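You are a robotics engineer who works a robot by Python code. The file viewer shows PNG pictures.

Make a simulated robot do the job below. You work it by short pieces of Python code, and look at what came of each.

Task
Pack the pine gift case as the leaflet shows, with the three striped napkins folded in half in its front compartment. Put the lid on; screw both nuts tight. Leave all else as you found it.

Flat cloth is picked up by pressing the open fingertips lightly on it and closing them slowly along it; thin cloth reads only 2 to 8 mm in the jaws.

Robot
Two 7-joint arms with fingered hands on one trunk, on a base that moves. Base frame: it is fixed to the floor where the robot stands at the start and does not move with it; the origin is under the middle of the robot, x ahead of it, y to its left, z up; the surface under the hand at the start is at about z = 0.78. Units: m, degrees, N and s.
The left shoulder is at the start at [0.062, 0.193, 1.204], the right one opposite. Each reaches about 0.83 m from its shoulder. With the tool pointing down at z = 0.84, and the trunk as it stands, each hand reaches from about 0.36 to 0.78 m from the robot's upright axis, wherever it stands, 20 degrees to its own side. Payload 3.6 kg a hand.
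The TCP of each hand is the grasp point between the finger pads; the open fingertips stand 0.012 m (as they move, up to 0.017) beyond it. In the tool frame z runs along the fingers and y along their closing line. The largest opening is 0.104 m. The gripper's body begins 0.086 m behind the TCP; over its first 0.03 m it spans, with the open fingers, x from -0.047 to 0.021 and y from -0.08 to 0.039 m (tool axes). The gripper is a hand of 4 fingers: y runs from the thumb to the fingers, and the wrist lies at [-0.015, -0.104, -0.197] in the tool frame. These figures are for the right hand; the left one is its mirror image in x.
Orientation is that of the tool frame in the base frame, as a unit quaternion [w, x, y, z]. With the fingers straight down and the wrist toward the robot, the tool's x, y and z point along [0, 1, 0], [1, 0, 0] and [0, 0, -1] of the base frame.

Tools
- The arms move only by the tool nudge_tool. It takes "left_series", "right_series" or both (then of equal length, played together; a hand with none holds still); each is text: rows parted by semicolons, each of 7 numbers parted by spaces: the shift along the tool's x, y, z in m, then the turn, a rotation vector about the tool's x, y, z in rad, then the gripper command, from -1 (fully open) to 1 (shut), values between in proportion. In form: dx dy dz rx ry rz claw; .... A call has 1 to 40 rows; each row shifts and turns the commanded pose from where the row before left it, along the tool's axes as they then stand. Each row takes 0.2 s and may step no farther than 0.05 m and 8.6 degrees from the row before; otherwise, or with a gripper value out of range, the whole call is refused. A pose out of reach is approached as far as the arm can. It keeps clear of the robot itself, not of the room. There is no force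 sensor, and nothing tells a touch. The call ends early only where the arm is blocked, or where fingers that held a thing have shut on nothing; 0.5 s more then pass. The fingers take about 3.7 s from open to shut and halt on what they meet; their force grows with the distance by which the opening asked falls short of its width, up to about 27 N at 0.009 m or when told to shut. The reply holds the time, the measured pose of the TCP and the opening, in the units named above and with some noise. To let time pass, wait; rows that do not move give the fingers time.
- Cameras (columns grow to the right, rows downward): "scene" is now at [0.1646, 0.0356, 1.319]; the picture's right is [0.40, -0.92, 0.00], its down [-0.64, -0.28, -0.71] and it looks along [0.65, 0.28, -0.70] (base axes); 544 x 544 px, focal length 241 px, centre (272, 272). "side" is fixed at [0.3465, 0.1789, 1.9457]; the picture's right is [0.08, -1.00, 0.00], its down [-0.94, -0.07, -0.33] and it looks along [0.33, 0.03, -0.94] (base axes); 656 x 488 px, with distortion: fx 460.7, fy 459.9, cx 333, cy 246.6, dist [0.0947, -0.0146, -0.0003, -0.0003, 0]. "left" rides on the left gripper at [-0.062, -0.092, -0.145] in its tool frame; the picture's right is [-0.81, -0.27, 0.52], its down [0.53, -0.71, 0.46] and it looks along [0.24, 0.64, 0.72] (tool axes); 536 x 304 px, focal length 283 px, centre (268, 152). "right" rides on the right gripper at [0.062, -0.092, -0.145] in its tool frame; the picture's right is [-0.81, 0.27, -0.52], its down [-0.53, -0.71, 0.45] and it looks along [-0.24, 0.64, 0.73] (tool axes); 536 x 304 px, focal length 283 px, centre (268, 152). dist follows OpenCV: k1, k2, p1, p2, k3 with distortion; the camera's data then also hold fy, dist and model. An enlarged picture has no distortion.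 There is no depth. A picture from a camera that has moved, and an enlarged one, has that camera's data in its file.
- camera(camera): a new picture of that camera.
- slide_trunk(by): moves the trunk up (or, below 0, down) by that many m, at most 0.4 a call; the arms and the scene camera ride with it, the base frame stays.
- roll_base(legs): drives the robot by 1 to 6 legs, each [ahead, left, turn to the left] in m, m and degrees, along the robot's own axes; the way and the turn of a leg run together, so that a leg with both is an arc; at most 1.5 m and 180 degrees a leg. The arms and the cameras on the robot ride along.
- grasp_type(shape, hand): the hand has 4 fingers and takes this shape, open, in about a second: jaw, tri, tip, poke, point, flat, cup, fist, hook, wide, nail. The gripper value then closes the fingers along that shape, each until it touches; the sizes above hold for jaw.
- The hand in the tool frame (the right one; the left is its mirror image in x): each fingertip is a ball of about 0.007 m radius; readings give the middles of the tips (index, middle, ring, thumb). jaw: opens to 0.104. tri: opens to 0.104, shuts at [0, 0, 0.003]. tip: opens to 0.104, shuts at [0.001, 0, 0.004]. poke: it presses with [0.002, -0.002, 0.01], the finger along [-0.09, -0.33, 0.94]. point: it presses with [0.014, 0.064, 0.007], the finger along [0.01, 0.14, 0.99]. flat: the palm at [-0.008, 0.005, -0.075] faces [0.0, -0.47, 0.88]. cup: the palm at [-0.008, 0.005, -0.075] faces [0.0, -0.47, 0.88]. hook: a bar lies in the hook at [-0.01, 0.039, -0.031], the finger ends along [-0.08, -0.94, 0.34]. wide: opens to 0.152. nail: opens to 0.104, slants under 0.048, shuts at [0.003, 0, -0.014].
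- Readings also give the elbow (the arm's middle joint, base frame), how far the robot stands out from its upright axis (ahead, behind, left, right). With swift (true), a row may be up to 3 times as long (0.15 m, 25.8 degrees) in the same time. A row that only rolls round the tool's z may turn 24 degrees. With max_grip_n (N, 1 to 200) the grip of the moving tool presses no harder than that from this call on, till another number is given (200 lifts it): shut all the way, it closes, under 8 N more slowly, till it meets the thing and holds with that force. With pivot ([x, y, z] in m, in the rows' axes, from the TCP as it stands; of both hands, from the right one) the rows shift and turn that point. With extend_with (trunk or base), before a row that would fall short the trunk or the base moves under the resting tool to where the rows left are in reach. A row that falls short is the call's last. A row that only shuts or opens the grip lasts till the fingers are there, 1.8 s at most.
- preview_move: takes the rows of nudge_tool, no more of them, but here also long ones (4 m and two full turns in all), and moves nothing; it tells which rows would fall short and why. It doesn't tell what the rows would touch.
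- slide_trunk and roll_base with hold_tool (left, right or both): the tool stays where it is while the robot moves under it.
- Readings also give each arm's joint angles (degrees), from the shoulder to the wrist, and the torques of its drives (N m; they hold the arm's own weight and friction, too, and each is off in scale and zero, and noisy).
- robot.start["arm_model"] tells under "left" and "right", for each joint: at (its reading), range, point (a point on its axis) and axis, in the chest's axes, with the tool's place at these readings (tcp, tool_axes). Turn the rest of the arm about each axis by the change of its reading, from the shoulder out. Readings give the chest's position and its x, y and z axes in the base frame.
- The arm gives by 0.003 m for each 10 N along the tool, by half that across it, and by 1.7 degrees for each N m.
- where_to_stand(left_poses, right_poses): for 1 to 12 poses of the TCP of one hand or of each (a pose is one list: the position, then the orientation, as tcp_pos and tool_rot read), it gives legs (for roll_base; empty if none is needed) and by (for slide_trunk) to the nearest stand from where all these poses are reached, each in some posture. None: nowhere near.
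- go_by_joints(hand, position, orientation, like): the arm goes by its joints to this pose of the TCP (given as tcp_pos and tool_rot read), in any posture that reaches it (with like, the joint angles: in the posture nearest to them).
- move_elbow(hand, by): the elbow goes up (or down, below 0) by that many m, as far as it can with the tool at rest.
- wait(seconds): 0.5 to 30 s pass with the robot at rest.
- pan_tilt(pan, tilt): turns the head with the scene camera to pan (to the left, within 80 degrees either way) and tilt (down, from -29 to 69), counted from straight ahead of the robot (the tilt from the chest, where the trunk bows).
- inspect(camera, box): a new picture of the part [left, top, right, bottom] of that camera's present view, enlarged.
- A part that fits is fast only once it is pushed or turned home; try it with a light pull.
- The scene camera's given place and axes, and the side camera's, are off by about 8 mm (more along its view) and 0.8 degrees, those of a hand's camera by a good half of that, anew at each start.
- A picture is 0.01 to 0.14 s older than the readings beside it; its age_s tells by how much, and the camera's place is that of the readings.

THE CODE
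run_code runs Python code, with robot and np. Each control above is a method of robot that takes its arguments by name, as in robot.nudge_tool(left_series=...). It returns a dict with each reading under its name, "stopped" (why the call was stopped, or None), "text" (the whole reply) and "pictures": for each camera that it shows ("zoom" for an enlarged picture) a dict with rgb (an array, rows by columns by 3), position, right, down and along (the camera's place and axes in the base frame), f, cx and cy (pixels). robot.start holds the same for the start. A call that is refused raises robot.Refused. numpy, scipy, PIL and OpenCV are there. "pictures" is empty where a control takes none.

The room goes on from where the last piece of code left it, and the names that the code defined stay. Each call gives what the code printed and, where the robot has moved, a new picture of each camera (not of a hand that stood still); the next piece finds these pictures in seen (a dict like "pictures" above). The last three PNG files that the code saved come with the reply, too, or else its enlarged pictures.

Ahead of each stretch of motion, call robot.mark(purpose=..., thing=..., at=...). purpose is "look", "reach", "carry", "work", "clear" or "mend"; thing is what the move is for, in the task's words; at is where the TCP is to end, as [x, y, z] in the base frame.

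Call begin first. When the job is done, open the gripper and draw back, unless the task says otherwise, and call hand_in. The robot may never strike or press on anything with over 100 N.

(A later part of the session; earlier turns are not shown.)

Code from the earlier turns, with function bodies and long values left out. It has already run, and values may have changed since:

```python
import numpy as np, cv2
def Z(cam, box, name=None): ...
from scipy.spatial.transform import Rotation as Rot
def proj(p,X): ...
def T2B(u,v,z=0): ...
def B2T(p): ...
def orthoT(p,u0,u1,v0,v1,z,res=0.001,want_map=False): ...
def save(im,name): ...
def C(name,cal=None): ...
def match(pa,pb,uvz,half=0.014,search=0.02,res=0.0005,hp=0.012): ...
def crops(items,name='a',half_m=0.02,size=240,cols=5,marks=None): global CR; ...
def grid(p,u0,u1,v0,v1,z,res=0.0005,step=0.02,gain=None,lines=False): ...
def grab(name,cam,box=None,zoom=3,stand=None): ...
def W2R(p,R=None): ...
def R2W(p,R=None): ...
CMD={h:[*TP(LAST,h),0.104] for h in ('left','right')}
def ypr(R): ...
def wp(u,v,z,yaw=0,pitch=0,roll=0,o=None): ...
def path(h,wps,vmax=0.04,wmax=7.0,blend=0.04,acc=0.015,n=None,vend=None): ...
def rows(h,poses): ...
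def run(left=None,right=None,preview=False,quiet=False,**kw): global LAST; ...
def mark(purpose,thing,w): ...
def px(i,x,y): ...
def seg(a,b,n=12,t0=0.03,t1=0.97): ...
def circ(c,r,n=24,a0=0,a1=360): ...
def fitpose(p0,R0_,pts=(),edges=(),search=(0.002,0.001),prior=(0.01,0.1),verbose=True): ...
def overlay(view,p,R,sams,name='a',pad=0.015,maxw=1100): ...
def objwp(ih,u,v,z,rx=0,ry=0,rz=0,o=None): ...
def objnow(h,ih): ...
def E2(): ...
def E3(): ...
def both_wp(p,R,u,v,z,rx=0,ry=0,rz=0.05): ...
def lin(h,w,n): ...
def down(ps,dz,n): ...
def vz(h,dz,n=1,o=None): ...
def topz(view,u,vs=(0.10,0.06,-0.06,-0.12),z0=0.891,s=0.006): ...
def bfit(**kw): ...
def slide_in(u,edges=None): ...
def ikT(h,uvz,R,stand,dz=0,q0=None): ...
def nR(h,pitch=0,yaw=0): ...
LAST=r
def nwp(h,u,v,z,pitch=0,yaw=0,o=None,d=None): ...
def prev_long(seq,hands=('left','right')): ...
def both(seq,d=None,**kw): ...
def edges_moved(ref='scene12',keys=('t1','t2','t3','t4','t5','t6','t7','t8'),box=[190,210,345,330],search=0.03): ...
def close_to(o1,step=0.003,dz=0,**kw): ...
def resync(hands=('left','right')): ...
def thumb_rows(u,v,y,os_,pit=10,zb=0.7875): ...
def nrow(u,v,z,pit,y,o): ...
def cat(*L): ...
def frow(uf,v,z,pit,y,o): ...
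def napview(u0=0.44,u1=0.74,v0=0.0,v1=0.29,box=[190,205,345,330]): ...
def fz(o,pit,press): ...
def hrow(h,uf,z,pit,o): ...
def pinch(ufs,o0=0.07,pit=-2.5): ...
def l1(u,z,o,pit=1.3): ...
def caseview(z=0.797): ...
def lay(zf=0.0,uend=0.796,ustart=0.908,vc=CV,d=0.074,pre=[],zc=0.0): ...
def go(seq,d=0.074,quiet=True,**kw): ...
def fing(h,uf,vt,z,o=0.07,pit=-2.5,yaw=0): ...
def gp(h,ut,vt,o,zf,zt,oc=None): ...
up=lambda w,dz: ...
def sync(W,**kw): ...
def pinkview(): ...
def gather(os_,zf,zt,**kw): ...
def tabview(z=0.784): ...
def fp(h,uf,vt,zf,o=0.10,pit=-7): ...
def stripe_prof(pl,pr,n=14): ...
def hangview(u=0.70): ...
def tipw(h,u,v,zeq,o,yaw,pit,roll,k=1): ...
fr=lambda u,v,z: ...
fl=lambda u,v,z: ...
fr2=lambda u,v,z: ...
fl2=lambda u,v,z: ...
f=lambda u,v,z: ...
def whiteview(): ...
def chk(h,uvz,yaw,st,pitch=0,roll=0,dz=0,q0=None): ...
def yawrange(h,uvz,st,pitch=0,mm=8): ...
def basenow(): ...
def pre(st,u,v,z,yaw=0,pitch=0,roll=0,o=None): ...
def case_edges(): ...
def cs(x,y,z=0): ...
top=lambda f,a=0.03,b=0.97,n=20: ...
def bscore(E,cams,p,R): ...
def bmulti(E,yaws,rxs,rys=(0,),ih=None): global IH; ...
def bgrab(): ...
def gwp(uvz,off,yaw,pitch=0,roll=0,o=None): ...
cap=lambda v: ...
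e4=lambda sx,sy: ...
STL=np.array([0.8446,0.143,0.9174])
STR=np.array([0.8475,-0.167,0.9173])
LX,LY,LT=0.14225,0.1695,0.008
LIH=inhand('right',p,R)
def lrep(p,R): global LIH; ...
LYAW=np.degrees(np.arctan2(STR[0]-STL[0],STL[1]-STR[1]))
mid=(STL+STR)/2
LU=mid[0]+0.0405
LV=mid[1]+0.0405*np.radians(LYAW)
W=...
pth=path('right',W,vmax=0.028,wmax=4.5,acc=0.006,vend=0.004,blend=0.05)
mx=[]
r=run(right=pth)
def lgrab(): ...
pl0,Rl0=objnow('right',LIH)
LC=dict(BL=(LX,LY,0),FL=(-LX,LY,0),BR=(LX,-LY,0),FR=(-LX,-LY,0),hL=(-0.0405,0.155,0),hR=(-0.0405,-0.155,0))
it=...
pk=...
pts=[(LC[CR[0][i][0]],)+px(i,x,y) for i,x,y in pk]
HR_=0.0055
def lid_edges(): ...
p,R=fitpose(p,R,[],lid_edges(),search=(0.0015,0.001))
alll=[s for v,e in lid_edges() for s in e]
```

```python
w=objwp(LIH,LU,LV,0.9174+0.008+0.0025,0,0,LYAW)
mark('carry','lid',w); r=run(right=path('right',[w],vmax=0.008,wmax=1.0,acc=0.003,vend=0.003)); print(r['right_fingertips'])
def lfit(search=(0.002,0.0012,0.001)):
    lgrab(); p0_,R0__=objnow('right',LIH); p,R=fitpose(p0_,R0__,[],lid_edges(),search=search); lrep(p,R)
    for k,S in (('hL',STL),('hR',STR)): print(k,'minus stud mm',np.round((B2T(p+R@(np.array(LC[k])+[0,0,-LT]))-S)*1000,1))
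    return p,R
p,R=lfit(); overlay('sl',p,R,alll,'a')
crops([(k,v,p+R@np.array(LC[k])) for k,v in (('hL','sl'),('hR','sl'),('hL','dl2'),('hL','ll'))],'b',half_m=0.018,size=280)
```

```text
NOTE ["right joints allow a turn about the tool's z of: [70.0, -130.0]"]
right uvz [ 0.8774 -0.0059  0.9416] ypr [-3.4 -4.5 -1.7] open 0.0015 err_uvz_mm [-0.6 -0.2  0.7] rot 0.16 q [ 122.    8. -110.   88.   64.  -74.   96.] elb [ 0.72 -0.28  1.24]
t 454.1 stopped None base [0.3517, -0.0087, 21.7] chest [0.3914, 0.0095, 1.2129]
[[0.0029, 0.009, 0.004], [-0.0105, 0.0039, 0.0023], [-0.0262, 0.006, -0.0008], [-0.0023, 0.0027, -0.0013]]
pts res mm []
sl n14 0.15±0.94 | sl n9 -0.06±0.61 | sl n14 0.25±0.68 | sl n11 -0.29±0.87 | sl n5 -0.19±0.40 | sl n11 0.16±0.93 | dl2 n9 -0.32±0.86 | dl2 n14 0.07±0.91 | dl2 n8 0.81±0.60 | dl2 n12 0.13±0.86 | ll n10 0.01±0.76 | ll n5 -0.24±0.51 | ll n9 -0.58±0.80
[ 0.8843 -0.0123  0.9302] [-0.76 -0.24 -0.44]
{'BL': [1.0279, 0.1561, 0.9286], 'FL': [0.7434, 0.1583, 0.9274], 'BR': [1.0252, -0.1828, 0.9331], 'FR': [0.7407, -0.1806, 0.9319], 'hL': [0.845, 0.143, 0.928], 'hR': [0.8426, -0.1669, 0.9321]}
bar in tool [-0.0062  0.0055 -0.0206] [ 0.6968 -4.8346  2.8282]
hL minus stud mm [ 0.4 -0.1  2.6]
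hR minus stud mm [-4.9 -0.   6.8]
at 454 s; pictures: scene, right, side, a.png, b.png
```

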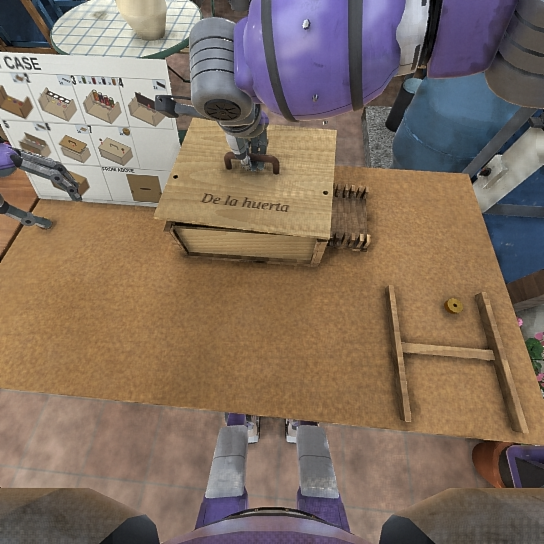

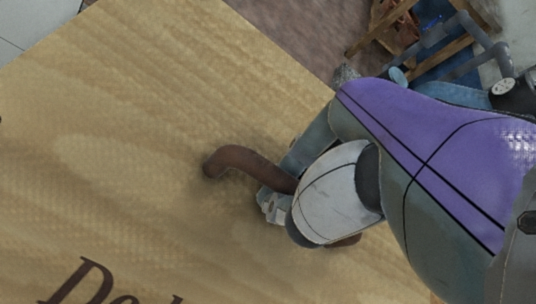

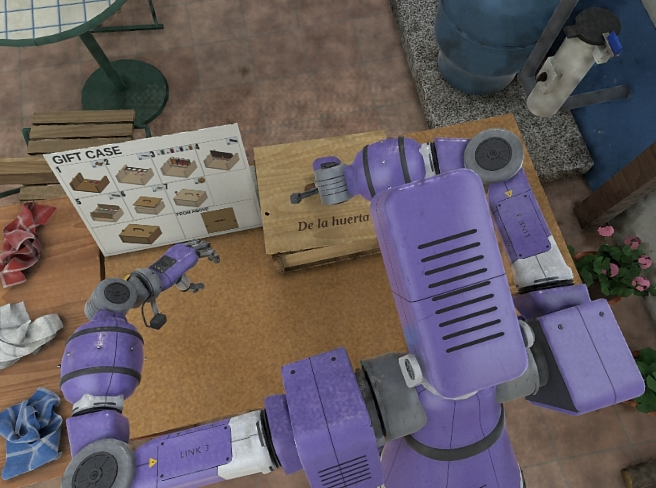

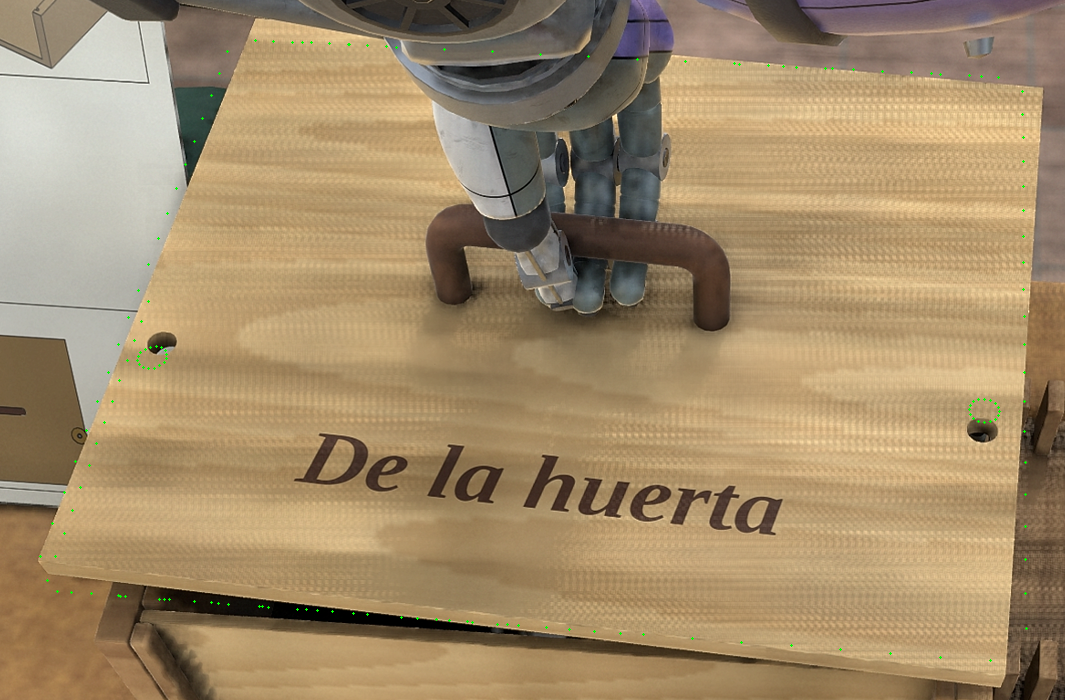

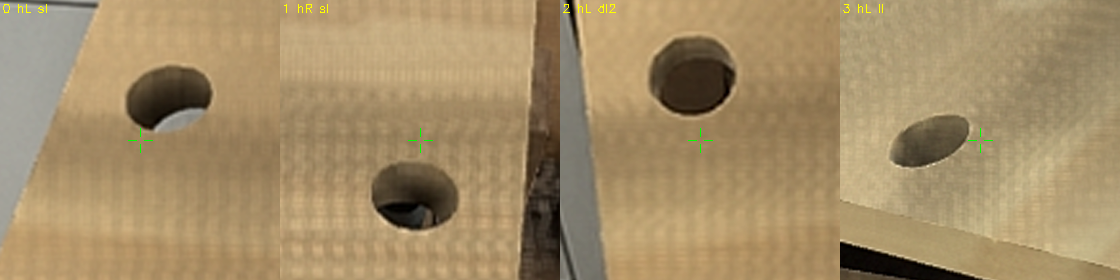

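```python
def findhole(v,X,half=0.025):
    c=C(v); q=B2T(X); res=1/4000; im=orthoT(c,q[0]-half,q[0]+half,q[1]-half,q[1]+half,q[2],res).astype(np.float32)
    g=cv2.GaussianBlur(np.log(im+10),(0,0),1.5); gx=cv2.Sobel(g,cv2.CV_32F,1,0); gy=cv2.Sobel(g,cv2.CV_32F,0,1); valid=cv2.erode((im.sum(2)>0).astype(np.uint8),np.ones((9,9),np.uint8))[...,None]
    gx*=valid; gy*=valid
    rr=HR_/res; H,W_=g.shape[:2]; acc=np.zeros((H,W_),np.float32)
    for a in np.linspace(0,2*np.pi,32,endpoint=False):
        e=np.minimum(np.linalg.norm(gx*np.cos(a)+gy*np.sin(a),axis=2),0.6).astype(np.float32)
        acc+=cv2.warpAffine(e,np.float32([[1,0,-rr*np.cos(a)],[0,1,-rr*np.sin(a)]]),(W_,H))
    i,j=np.unravel_index(np.argmax(acc),acc.shape); Y=T2B(q[0]+half-i*res,q[1]+half-j*res,q[2]); return proj(c,Y)[0],acc.max()/32
def lfit(grab_=True):
    if grab_: lgrab()
    p0_,R0__=objnow('right',LIH); pts=[]
    for k,v in (('hL','sl'),('hR','sl'),('hL','dl2'),('hL','ll')):
        uv,s=findhole(v,p0_+R0__@np.array(LC[k])); pts.append((LC[k],v,uv)); print(k,v,round(float(s),2),end='; ')
    p,R=fitpose(p0_,R0__,pts,prior=(0.004,[0.03,0.03,0.1]),verbose=False)
    cams={v:C(v) for v in ('sl','dl2','ll')}; E=lid_edges(); out=[]; piv=p+R@np.array([-0.0405,0,0])
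    for a in (0,-1.5,1.5,-3,3):
        Q=R@Rot.from_euler('y',a,degrees=True).as_matrix()@R.T
        p1,R1=fitpose(piv+Q@(p-piv),Q@R,pts,E,search=(0.0025,0.0012),verbose=False); out.append((bscore(E,cams,p1,R1),p1,R1))
        if out[-1][0][0]>0.7*out[-1][0][1]: break
    out.sort(key=lambda o:-o[0][0]); sc,p,R=out[0]; print(sc); p,R=fitpose(p,R,[],E,search=(0.001,)); lrep(p,R)
    for k,S in (('hL',STL),('hR',STR)): print(k,'minus stud mm',np.round((B2T(p+R@(np.array(LC[k])+[0,0,-LT]))-S)*1000,1))
    return p,R
p,R=lfit(); overlay('sl',p,R,alll,'a')
r=robot.inspect(camera='right',box=[170,110,380,270]); save(r['pictures']['zoom']['rgb'],'b'); print(r.get('right_fingertips'))
```

```text
hL sl 0.57; hR sl 0.6; hL dl2 0.6; hL ll 0.6; (144, 218)
pts res mm []
sl n17 0.16±0.73 | sl n20 -0.30±0.15 | sl n20 0.41±0.17 | sl n15 -0.36±0.10 | sl n12 0.22±0.29 | sl n16 0.06±0.07 | dl2 n16 -0.05±0.09 | dl2 n19 -0.11±0.09 | dl2 n16 0.14±0.42 | dl2 n10 0.04±0.54 | ll n14 -0.34±0.13 | ll n7 0.25±0.02 | ll n16 0.06±0.36
[ 0.8869 -0.0146  0.9278] [-0.14 -1.85 -3.07]
{'BL': [1.0379, 0.147, 0.932], 'FL': [0.754, 0.1623, 0.9228], 'BR': [1.0198, -0.1915, 0.9328], 'FR': [0.7358, -0.1763, 0.9236], 'hL': [0.8548, 0.1423, 0.9261], 'hR': [0.8382, -0.1672, 0.9269]}
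bar in tool [-0.0086  0.0075 -0.0182] [ 1.5295 -6.3781  0.15  ]
hL minus stud mm [10.4 -0.7  0.7]
hR minus stud mm [-9.1 -0.3  1.6]
None
at 454 s; pictures: a.png, b.png
```

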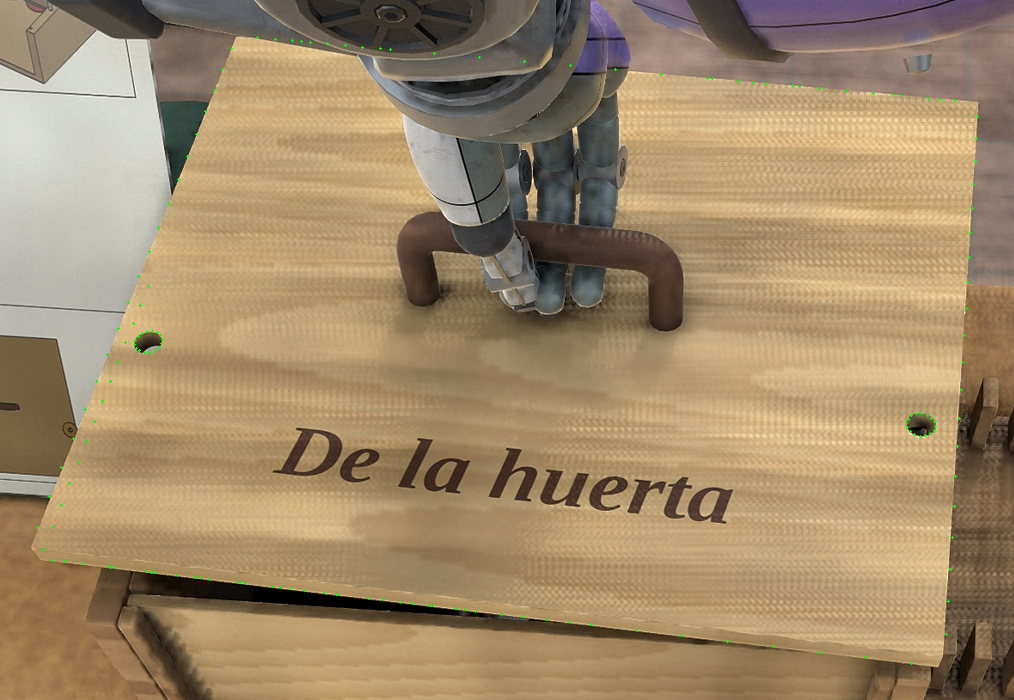

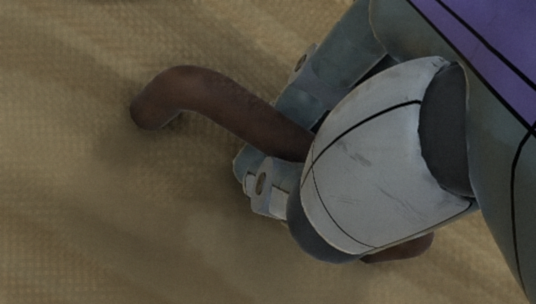

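```python
w=objwp(LIH,LU,LV,0.9174+0.008+0.002,0,0,LYAW)
mark('carry','lid',w); r=run(right=path('right',[w],vmax=0.008,wmax=1.2,acc=0.003,vend=0.003)); print(r['right_fingertips'])
p,R=lfit()
crops([(k,v,p+R@np.array(LC[k])) for k,v in (('hL','sl'),('hR','sl'),('hL','dl2'),('hL','ll'))],'b',half_m=0.018,size=280)
```

```text
NOTE ["right joints allow a turn about the tool's z of: [70.0, -120.0]"]
right uvz [ 0.8765 -0.0037  0.9415] ypr [ 0.3 -6.1 -1.8] open 0.0015 err_uvz_mm [-0.5 -0.2 -0. ] rot 0.39 q [ 122.    8. -110.   87.   66.  -72.   91.] elb [ 0.72 -0.28  1.23]
t 455.6 stopped None base [0.3517, -0.0087, 21.7] chest [0.3914, 0.0095, 1.2129]
[[0.0054, 0.0074, 0.0043], [-0.0107, 0.0043, 0.0003], [-0.0262, 0.006, -0.0008], [-0.0016, 0.0036, -0.0018]]
hL sl 0.57; hR sl 0.6; hL dl2 0.6; hL ll 0.6; (141, 218)
pts res mm []
sl n18 0.22±0.26 | sl n20 -0.33±0.15 | sl n20 0.41±0.21 | sl n9 -0.49±0.11 | sl n16 0.33±0.57 | sl n16 0.07±0.06 | dl2 n16 -0.08±0.10 | dl2 n19 -0.12±0.20 | dl2 n16 0.04±0.44 | dl2 n11 -0.07±0.55 | ll n9 -0.51±0.10 | ll n7 0.12±0.02 | ll n16 0.14±0.33
[ 0.8858 -0.0103  0.9272] [0.39 0.22 0.78]
{'BL': [1.0257, 0.1611, 0.9279], 'FL': [0.7413, 0.1572, 0.929], 'BR': [1.0304, -0.1778, 0.9255], 'FR': [0.7459, -0.1817, 0.9266], 'hL': [0.8432, 0.1441, 0.9285], 'hR': [0.8474, -0.1658, 0.9263]}
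bar in tool [-0.0074  0.0076 -0.018 ] [ 2.157  -5.8773  0.339 ]
hL minus stud mm [-1.4  1.2  3.1]
hR minus stud mm [-0.1  1.2  1. ]
at 456 s; pictures: scene, right, side, b.png
```

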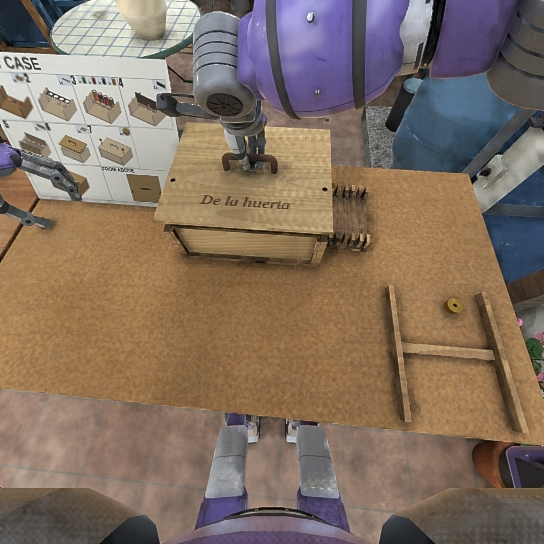

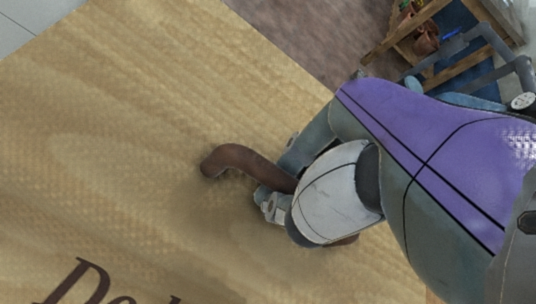

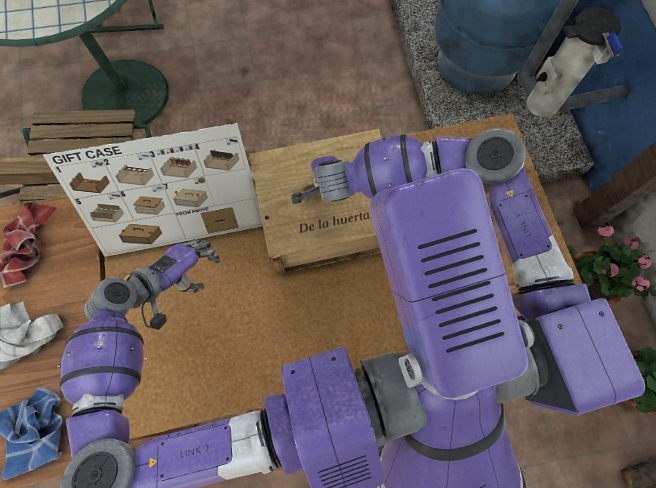

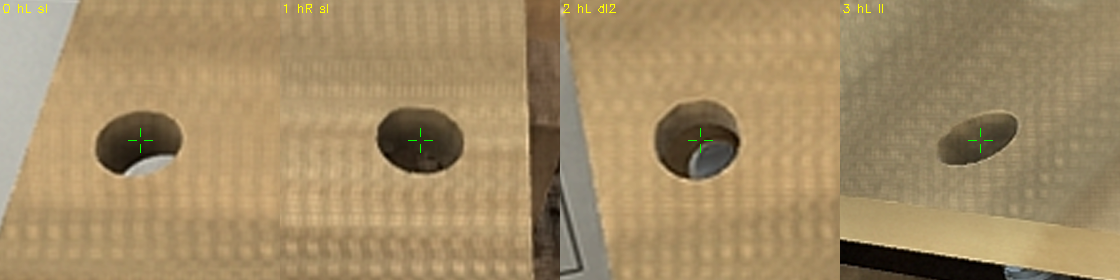

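```python
w1=objwp(LIH,LU+0.0003,LV,0.9174+0.008+0.0012,0,0,LYAW); w2=up(w1,-0.011)
mark('carry','lid',up(w1,-0.027))
r=run(right=[(w1[0],w1[1],0.0),(w1[0]+[0,0,-0.001],w1[1],0.0),(w1[0]+[0,0,-0.0035],w1[1],0.0),(w1[0]+[0,0,-0.007],w1[1],0.0),(w2[0],w2[1],0.0)]); print(r['right_fingertips'])
lgrab(); p0_,R0__=objnow('right',LIH)
crops([(k,v,p0_+R0__@np.array(LC[k])) for k,v in (('hL','sl'),('hR','sl'),('hL','dl2'),('hL','ll'))],'b',half_m=0.018,size=280)
p,R=lfit(False)
```

```text
NOTE ["right joints allow a turn about the tool's z of: [70.0, -120.0]"]
right uvz [ 0.8789 -0.0063  0.9326] ypr [-0.2 -5.6 -2.2] open 0.0005 err_uvz_mm [ 1.5 -1.4  2.8] rot 0.26 q [ 121.    8. -110.   87.   64.  -72.   92.] elb [ 0.73 -0.28  1.23]
t 457.1 stopped None base [0.3518, -0.0087, 21.7] chest [0.3916, 0.0091, 1.2129]
[[0.0111, 0.0049, 0.0027], [-0.0107, 0.0025, 0.0011], [-0.0262, 0.006, -0.0008], [0.0013, 0.0029, -0.0023]]
hL sl 0.58; hR sl 0.58; hL dl2 0.6; hL ll 0.49; (76, 218)
pts res mm []
sl n9 0.09±0.49 | sl n7 -0.19±0.92 | sl n9 -0.20±0.89 | sl n10 0.11±0.63 | sl n16 0.31±0.31 | sl n16 0.49±0.26 | dl2 n9 -0.37±1.14 | dl2 n20 -0.12±0.13 | dl2 n16 0.15±0.28 | dl2 n11 -0.21±1.01 | ll n8 -0.36±0.89 | ll n9 -0.54±0.82 | ll n16 0.27±0.27
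[ 0.8834 -0.0096  0.9245] [0.55 2.92 4.05]
{'BL': [1.0132, 0.1696, 0.9189], 'FL': [0.7298, 0.1495, 0.9334], 'BR': [1.037, -0.1686, 0.9157], 'FR': [0.7536, -0.1887, 0.9302], 'hL': [0.8322, 0.1422, 0.9281], 'hR': [0.8539, -0.167, 0.9251]}
bar in tool [-0.0043  0.0038 -0.0238] [ 2.3534 -2.8671  4.1049]
hL minus stud mm [-12.8  -0.8   2.7]
hR minus stud mm [ 6.   0.  -0.2]
at 457 s; pictures: scene, right, side, b.png
```

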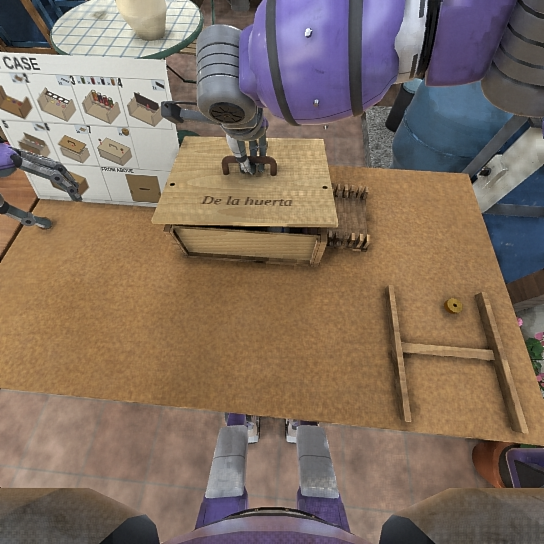

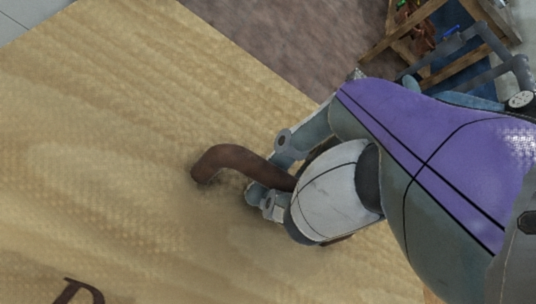

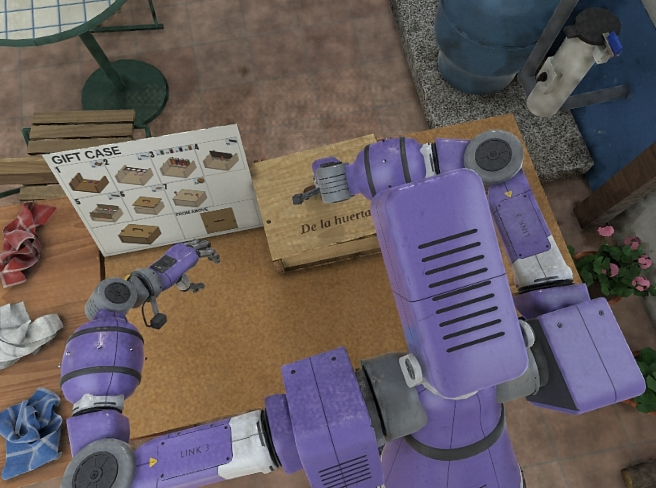

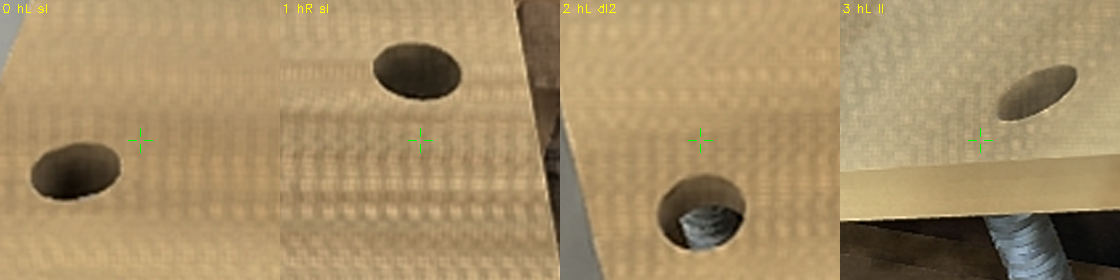

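```python
pl0,Rl0=p,R
it=[(k,'sl') for k in LC]+[(k,'dl2') for k in ('BL','FL','BR','hL')]+[(k,'ll') for k in ('FL','hL')]
crops([(k,v,pl0+Rl0@np.array(LC[k])) for k,v in it],'a',half_m=0.02,size=240,cols=4)
save(Z('side',[235,145,295,205])['rgb'],'b'); save(Z('scene',[200,130,300,200])['rgb'],'c')
```

```text
at 457 s; pictures: a.png, b.png, c.png
```

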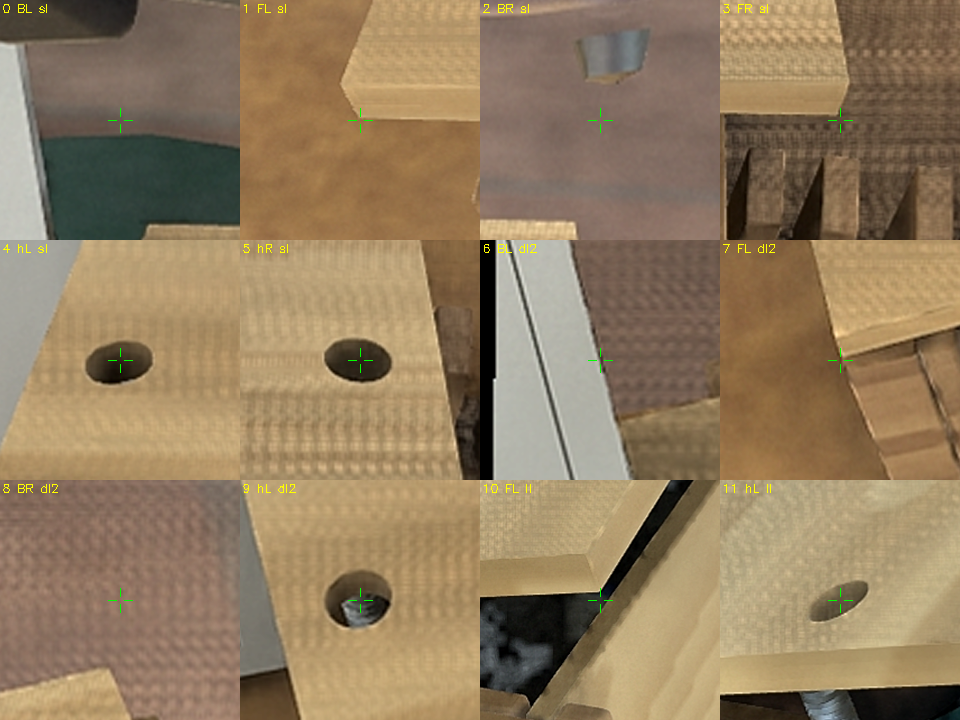

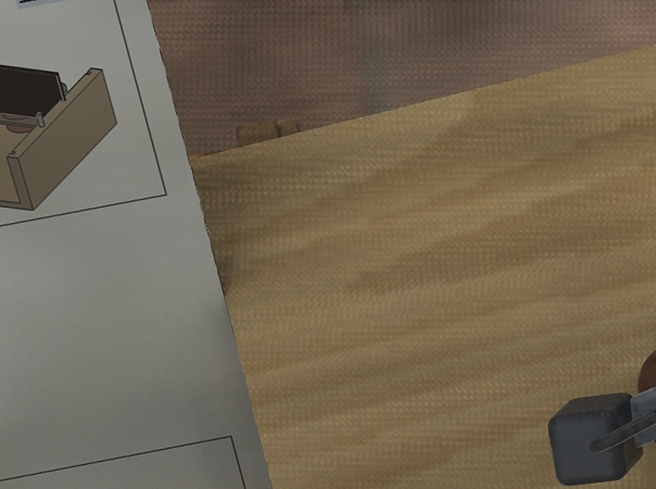

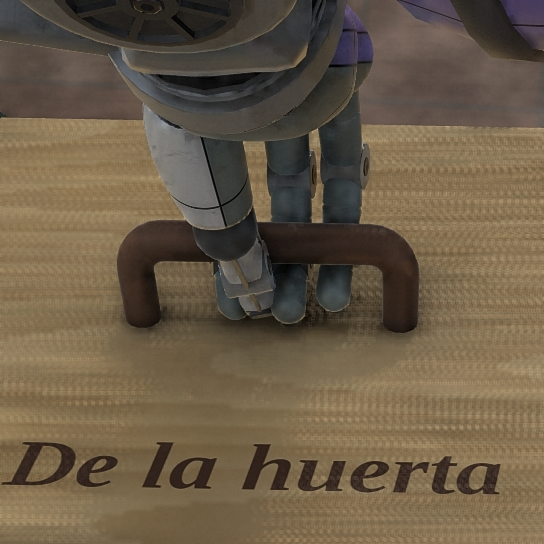

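```python
pk=[(0,147,224),(1,341,84),(2,575,223),(3,849,81),(4,119,362),(5,358,360),(7,836,337),(8,109,669),(9,359,599),(10,586,554),(11,839,601)]
pts=[(LC[CR[0][i][0]],)+px(i,x,y) for i,x,y in pk]
p,R=fitpose(pl0,Rl0,pts,prior=(0.05,0.5)); p,R=fitpose(p,R,[],lid_edges(),search=(0.0015,0.001)); lrep(p,R)
for k,S in (('hL',STL),('hR',STR)): print(k,'minus stud mm',np.round((B2T(p+R@(np.array(LC[k])+[0,0,-LT]))-S)*1000,1))
print('bottom corners',[np.round(B2T(p+R@np.array([sx*LX,sy*LY,-LT])),4).tolist() for sx in (1,-1) for sy in (1,-1)])
print(LAST['right_joint torques'])
# leaflet and case still where they were?
for a,b in (('dD','dl2'),('sD','sl')):
    for uvz in [(0.93,0.175,0.855),(0.745,0.147,0.8915),(0.745,-0.168,0.8915)]:
        try: m=match(C(a),C(b),np.array(uvz),half=0.008,search=0.005); print(a,uvz,np.round((m[0]-np.array(uvz))*1000,1),round(m[1],2))
        except Exception as e: print(a,uvz,'-')
```

```text
pts res mm [ 0.2 -0.1 -0.4 -0.3 -0.1  0.1  0.7  0.1  0.3 -0.1 -0.1  0.2 -0.4  0.1 -0.2 -0.4  0.1  0.3  0.1  0.1  0.2  0.2]

pts res mm []
sl n18 0.18±0.22 | sl n20 -0.18±0.07 | sl n20 0.39±0.22 | sl n16 -0.37±0.12 | sl n16 0.11±0.32 | sl n16 0.14±0.14 | dl2 n16 -0.17±0.11 | dl2 n20 -0.09±0.13 | dl2 n16 0.01±0.29 | dl2 n12 0.05±0.25 | ll n13 -0.33±0.16 | ll n8 0.15±0.03 | ll n16 0.14±0.27
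[ 0.8837 -0.0094  0.9199] [0.77 8.27 4.32]
{'BL': [1.0116, 0.1703, 0.9017], 'FL': [0.7309, 0.1491, 0.9427], 'BR': [1.0365, -0.1678, 0.8972], 'FR': [0.7558, -0.189, 0.9382], 'hL': [0.8324, 0.1422, 0.9278], 'hR': [0.8551, -0.167, 0.9237]}
bar in tool [-0.0039  0.0075 -0.0193] [2.5459 2.4738 4.5416]
hL minus stud mm [-13.4  -0.8   2.5]
hR minus stud mm [ 6.5  0.1 -1.5]
bottom corners [[1.0105, 0.1703, 0.8938], [1.0354, -0.1678, 0.8893], [0.7297, 0.1491, 0.9347], [0.7546, -0.189, 0.9302]]
[14.1, -2.27, 5.81, 0.55, 0.08, 0.33, 0.02]
dD (0.93, 0.175, 0.855) [-0.8  1.6  0. ] 0.89
dD (0.745, 0.147, 0.8915) [3.8 1.  0. ] 0.65
dD (0.745, -0.168, 0.8915) -
sD (0.93, 0.175, 0.855) [-3.9  4.3  0. ] 0.29
sD (0.745, 0.147, 0.8915) -
sD (0.745, -0.168, 0.8915) [-3.   0.5  0. ] 0.54
at 457 s; pictures: none, as the robot has not moved
```

```python
w=objwp(LIH,LU,LV,0.9174+0.008+0.003,0,0,LYAW); print(B2T(R2W(w[0],w[1])[0]),ypr(R2W(w[0],w[1])[1]))
c=CMD['right']
mark('mend','lid',w)
r=run(right=path('right',[(c[0]+[0,0,0.007],c[1],None),w],vmax=0.005,wmax=1.6,acc=0.003,vend=0.002,blend=0.003),max_grip_n=9); print(r['right_fingertips'])
p,R=lfit(); overlay('sl',p,R,alll,'a')
```

```text
[ 0.8802 -0.0081  0.9402] [-3.8961  2.6653 -2.3446]
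NOTE ["right joints allow a turn about the tool's z of: [80.0, -60.0]"]
right uvz [ 0.8794 -0.0073  0.9402] ypr [-3.6  2.6 -2.5] open 0.0 err_uvz_mm [-0.8  0.8 -0. ] rot 0.34 q [ 123.    7. -113.   92.   57.  -76.  104.] elb [ 0.72 -0.27  1.24]
t 459.3 stopped None base [0.3517, -0.0086, 21.7] chest [0.3914, 0.0098, 1.2126]
[[0.0069, 0.0079, 0.004], [-0.0114, 0.0016, 0.002], [-0.0269, 0.0068, -0.001], [-0.0003, 0.0027, -0.0006]]
hL sl 0.58; hR sl 0.6; hL dl2 0.6; hL ll 0.6; (152, 218)
pts res mm []
sl n5 -0.64±0.85 | sl n18 -0.22±0.15 | sl n20 0.37±0.42 | sl n20 -0.37±0.10 | sl n16 0.04±0.30 | sl n16 0.08±0.21 | dl2 n16 0.03±0.09 | dl2 n20 -0.17±0.12 | dl2 n15 0.04±0.31 | dl2 n7 -0.11±0.10 | ll n13 -0.30±0.15 | ll n14 0.18±0.03 | ll n16 0.10±0.36
[ 0.8872 -0.0133  0.9269] [-0.73 -3.56  0.61]
{'BL': [1.0275, 0.1576, 0.9336], 'FL': [0.7436, 0.1546, 0.9159], 'BR': [1.0308, -0.1813, 0.9379], 'FR': [0.7469, -0.1843, 0.9202], 'hL': [0.8452, 0.1412, 0.9224], 'hR': [0.8483, -0.1688, 0.9264]}
bar in tool [-0.0061  0.007  -0.0177] [ 1.9478 -1.1775  4.1546]
hL minus stud mm [ 1.1 -1.9 -2.9]
hR minus stud mm [ 1.3 -1.8  1.1]
at 459 s; pictures: scene, right, side, a.png
```

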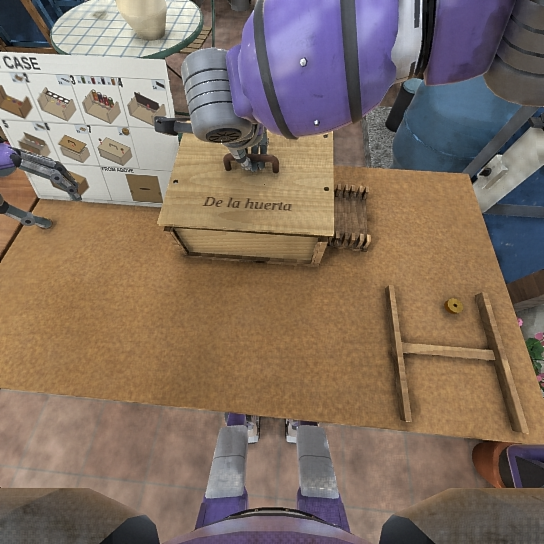

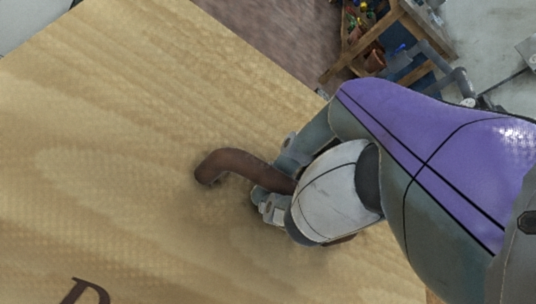

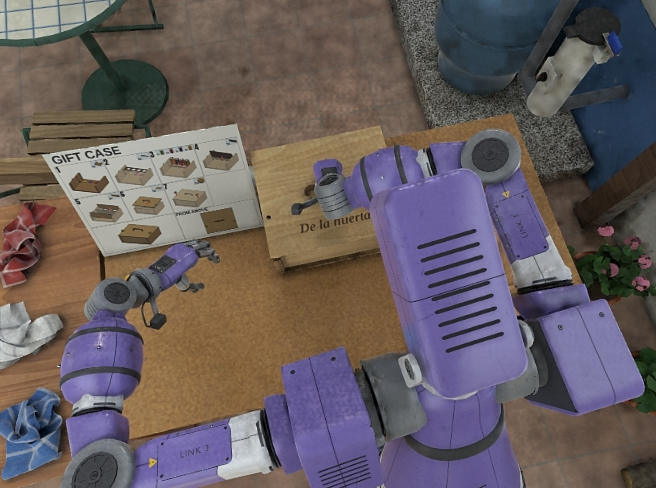

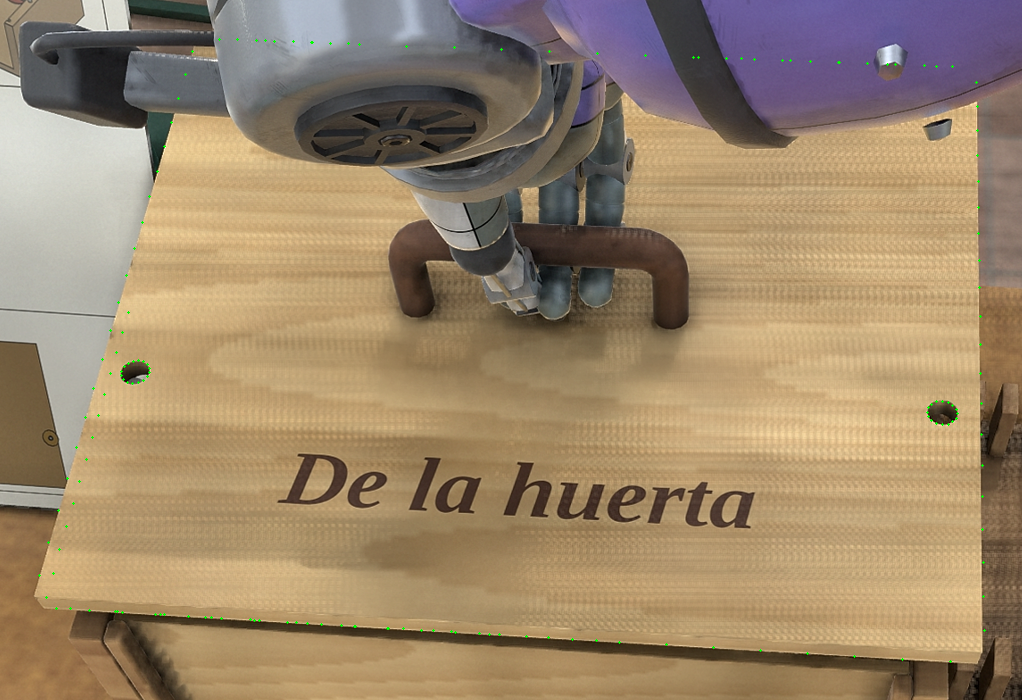

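```python
def shiftT(h,du,dv,dz,o=None):
    c=CMD[h]; pw,Rw=R2W(c[0],c[1]); p_,R_=W2R(pw+T2B(du,dv,dz),Rw); return (p_,R_,c[2] if o is None else o)
mark('carry','lid',shiftT('right',-0.001,0.0015,-0.028))
r=run(right=[shiftT('right',-0.0008,0.0014,-0.0003),shiftT('right',-0.0008,0.0014,-0.002),shiftT('right',-0.0008,0.0014,-0.006)]); print(r['right_fingertips'])
p,R=lfit()
crops([(k,v,p+R@np.array(LC[k])) for k,v in (('hL','sl'),('hR','sl'),('hL','dl2'),('hL','ll'))],'b',half_m=0.018,size=280)
```

```text
NOTE ["right joints allow a turn about the tool's z of: [80.0, -60.0]"]
right uvz [ 0.8788 -0.0064  0.9346] ypr [-3.7  2.7 -2.4] open 0.0003 err_uvz_mm [-0.6  0.3  0.4] rot 0.22 q [ 122.    7. -113.   92.   56.  -76.  104.] elb [ 0.73 -0.27  1.23]
t 460.3 stopped None base [0.3518, -0.0087, 21.7] chest [0.3915, 0.0096, 1.2126]
[[0.0069, 0.0079, 0.004], [-0.0114, 0.0016, 0.002], [-0.0269, 0.0068, -0.001], [-0.0007, 0.0019, -0.0011]]
hL sl 0.6; hR sl 0.57; hL dl2 0.6; hL ll 0.57; (150, 218)
pts res mm []
sl n2 0.37±1.25 | sl n19 -0.30±0.64 | sl n18 0.33±0.18 | sl n20 -0.27±0.10 | sl n16 0.08±0.31 | sl n16 0.10±0.38 | dl2 n16 0.02±0.16 | dl2 n20 -0.15±0.16 | dl2 n13 -0.21±0.32 | dl2 n7 -0.09±0.37 | ll n14 -0.30±0.17 | ll n14 0.32±0.07 | ll n15 0.29±0.46
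[ 0.8866 -0.0128  0.9213] [-0.73 -3.9   0.43]
{'BL': [1.0274, 0.1578, 0.9289], 'FL': [0.7435, 0.1557, 0.9095], 'BR': [1.0296, -0.1812, 0.9332], 'FR': [0.7458, -0.1833, 0.9138], 'hL': [0.8451, 0.1419, 0.9166], 'hR': [0.8472, -0.168, 0.9206]}
bar in tool [-0.0064  0.0068 -0.0177] [ 1.8754 -1.4195  4.0538]
hL minus stud mm [ 1.1 -1.2 -8.8]
hR minus stud mm [ 0.2 -1.1 -4.7]
at 460 s; pictures: scene, right, side, b.png
```

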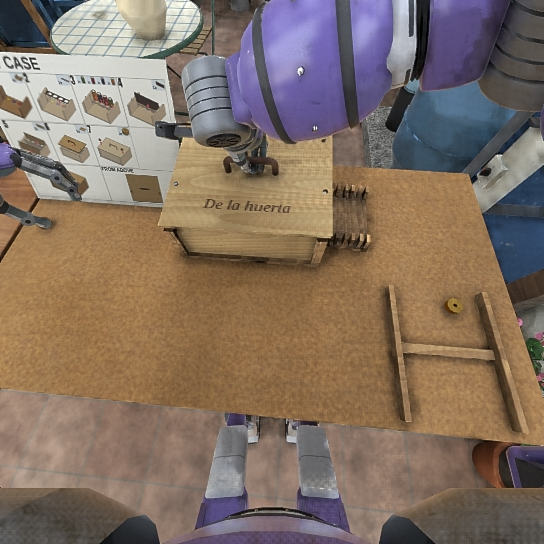

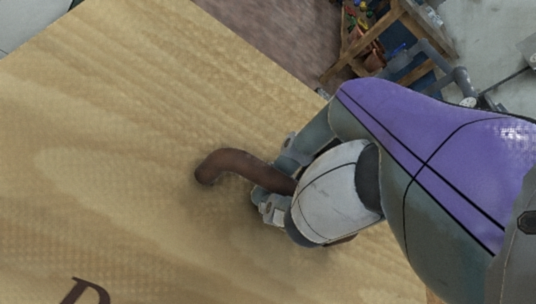

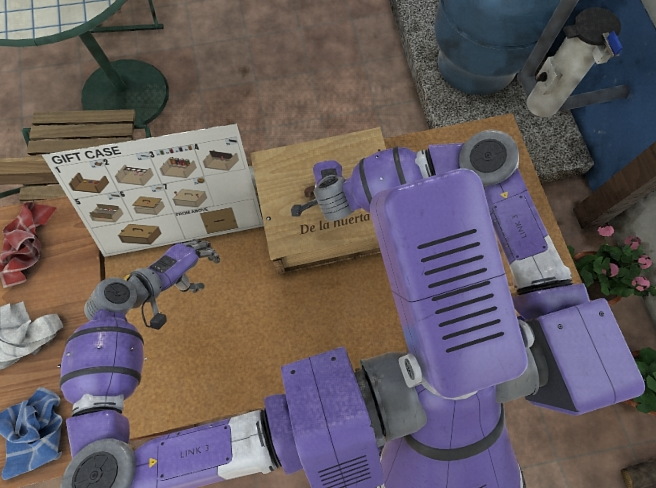

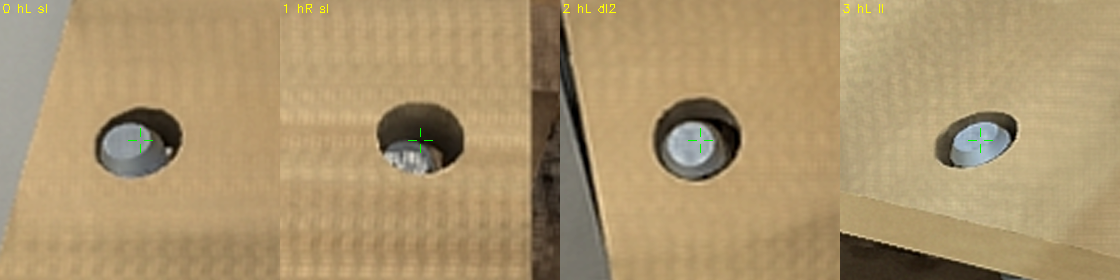

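```python
w1=objwp(LIH,LU,LV,0.913,0,0,LYAW); w2=objwp(LIH,LU,LV,0.8993,0,0,LYAW)
mark('carry','lid',w2)
r=run(right=path('right',[w1,w2],vmax=0.005,wmax=1.5,acc=0.003,vend=0.002,blend=0.003)); print(r['right_fingertips'],r['right_joint torques'])
lgrab(); p0_,R0__=objnow('right',LIH); p,R=fitpose(p0_,R0__,[],[e for e in lid_edges() if len(e[1])!=16 or True],search=(0.002,0.0012,0.001)); lrep(p,R)
save(Z('left',[260,60,420,200])['rgb'],'a'); save(Z('scene',[150,120,350,290])['rgb'],'b')
```

```text
NOTE ["right joints allow a turn about the tool's z of: [70.0, -60.0]"]
right uvz [ 0.8796 -0.0052  0.9135] ypr [-3.7 -1.3 -1.9] open 0.0003 err_uvz_mm [-0.1  0.2  0.4] rot 0.16 q [ 120.    6. -113.   88.   58.  -73.  101.] elb [ 0.73 -0.27  1.22]
t 462.1 stopped None base [0.3517, -0.0087, 21.7] chest [0.3915, 0.0096, 1.2125]
[[0.0057, 0.0083, 0.004], [-0.0114, 0.0016, 0.002], [-0.0269, 0.0068, -0.001], [-0.0007, 0.0019, -0.0011]] [17.27, -0.09, 6.7, -1.17, -1.12, -0.26, 0.07]
pts res mm []
sl n4 0.53±0.51 | sl n18 -0.22±0.06 | sl n19 0.22±0.20 | sl n20 -0.18±0.19 | sl n15 0.38±0.60 | sl n16 0.43±0.56 | dl2 n16 -0.02±0.35 | dl2 n20 -0.04±0.43 | dl2 n12 1.10±0.68 | dl2 n10 -0.06±0.44 | ll n14 -0.39±0.15 | ll n14 0.33±0.21 | ll n16 0.32±0.54
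[ 0.8866 -0.0116  0.8995] [0.14 0.05 0.08]
{'BL': [1.0286, 0.1581, 0.8997], 'FL': [0.7441, 0.1577, 0.9], 'BR': [1.0291, -0.1809, 0.8989], 'FR': [0.7446, -0.1813, 0.8992], 'hL': [0.8459, 0.1434, 0.8999], 'hR': [0.8463, -0.1666, 0.8991]}
bar in tool [-0.0065  0.0071 -0.0175] [ 1.9435 -1.3457  3.737 ]
at 462 s; pictures: scene, right, side, a.png, b.png
```

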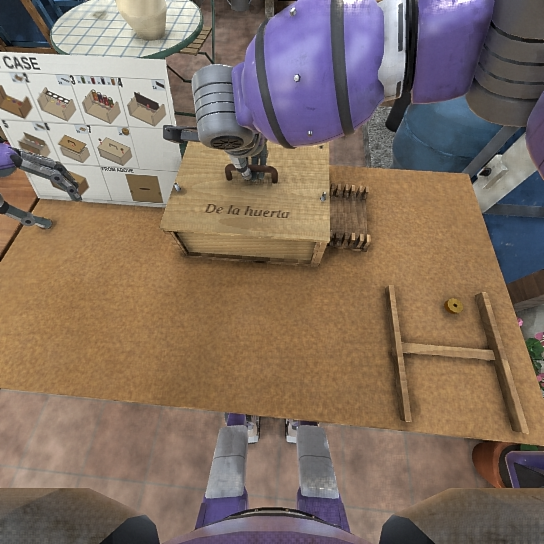

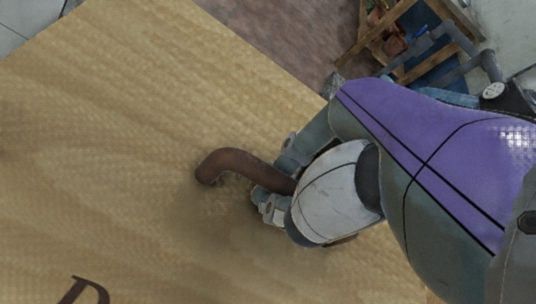

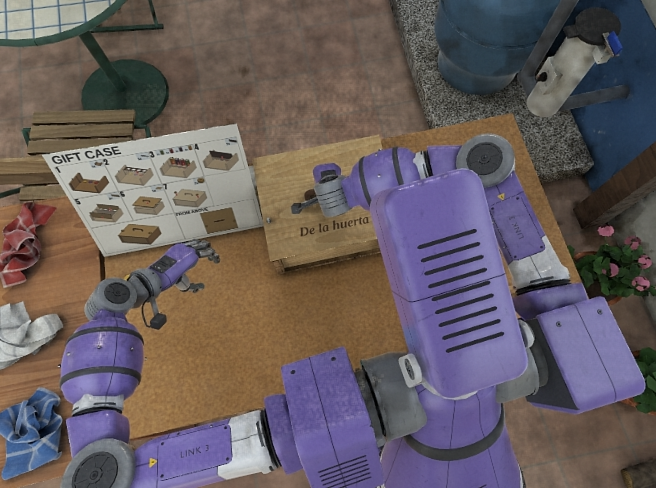

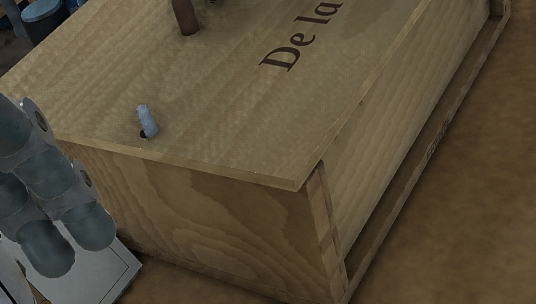

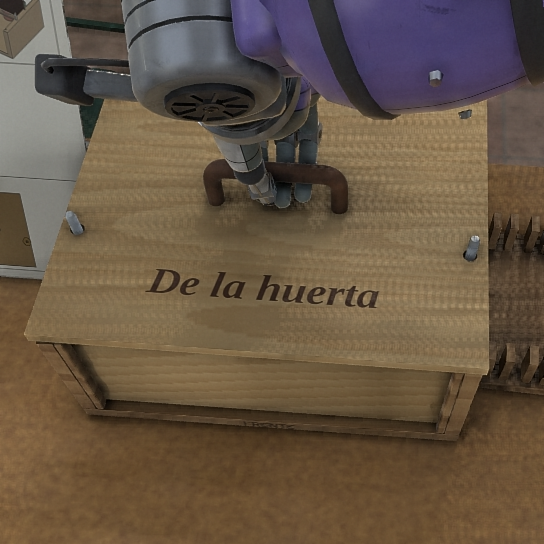

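```python
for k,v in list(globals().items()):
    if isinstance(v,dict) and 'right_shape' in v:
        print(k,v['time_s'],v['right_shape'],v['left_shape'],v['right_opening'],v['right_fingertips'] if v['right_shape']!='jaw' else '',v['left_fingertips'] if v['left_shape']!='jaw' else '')
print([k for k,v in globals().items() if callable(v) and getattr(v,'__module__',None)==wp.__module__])
grab('snR2','scene',[425,280,485,335],6)
ims=[grid(C(v),0.645,0.705,-0.505,-0.445,0.7915,res=1/6000,step=0.01)[:359,:359] for v in ('snR2','dnR','snR')]
ims2=[grid(C(v),0.775,0.835,0.495,0.555,0.7925,res=1/6000,step=0.01)[:359,:359] for v in ('sB9','dnL','rB9')]
save(np.vstack([np.hstack(ims),np.hstack(ims2)]),'a')
```

```text
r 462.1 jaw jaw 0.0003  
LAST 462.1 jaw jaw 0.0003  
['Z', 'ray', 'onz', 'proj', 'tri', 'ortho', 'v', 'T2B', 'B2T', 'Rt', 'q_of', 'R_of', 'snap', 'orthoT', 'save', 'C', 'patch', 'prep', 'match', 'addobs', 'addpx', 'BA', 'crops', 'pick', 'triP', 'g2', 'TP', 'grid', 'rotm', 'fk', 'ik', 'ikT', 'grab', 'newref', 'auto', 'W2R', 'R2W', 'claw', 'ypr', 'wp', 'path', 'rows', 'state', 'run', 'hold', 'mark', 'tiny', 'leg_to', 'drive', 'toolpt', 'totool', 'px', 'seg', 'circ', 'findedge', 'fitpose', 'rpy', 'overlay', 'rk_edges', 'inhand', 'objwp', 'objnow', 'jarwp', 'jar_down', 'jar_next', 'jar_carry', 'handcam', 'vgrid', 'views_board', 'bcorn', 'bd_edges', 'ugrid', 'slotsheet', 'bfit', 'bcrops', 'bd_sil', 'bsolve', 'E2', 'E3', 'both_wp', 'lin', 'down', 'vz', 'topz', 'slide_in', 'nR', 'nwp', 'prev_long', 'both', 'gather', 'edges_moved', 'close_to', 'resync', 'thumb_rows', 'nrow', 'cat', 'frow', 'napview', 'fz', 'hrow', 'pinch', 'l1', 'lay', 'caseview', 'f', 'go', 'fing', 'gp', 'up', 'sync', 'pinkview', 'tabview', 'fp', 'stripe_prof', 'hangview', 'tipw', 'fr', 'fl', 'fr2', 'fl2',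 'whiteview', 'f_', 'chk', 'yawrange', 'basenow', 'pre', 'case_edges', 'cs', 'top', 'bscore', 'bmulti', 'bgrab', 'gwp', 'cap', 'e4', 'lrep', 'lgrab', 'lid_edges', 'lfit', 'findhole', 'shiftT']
at 462 s; pictures: a.png
```

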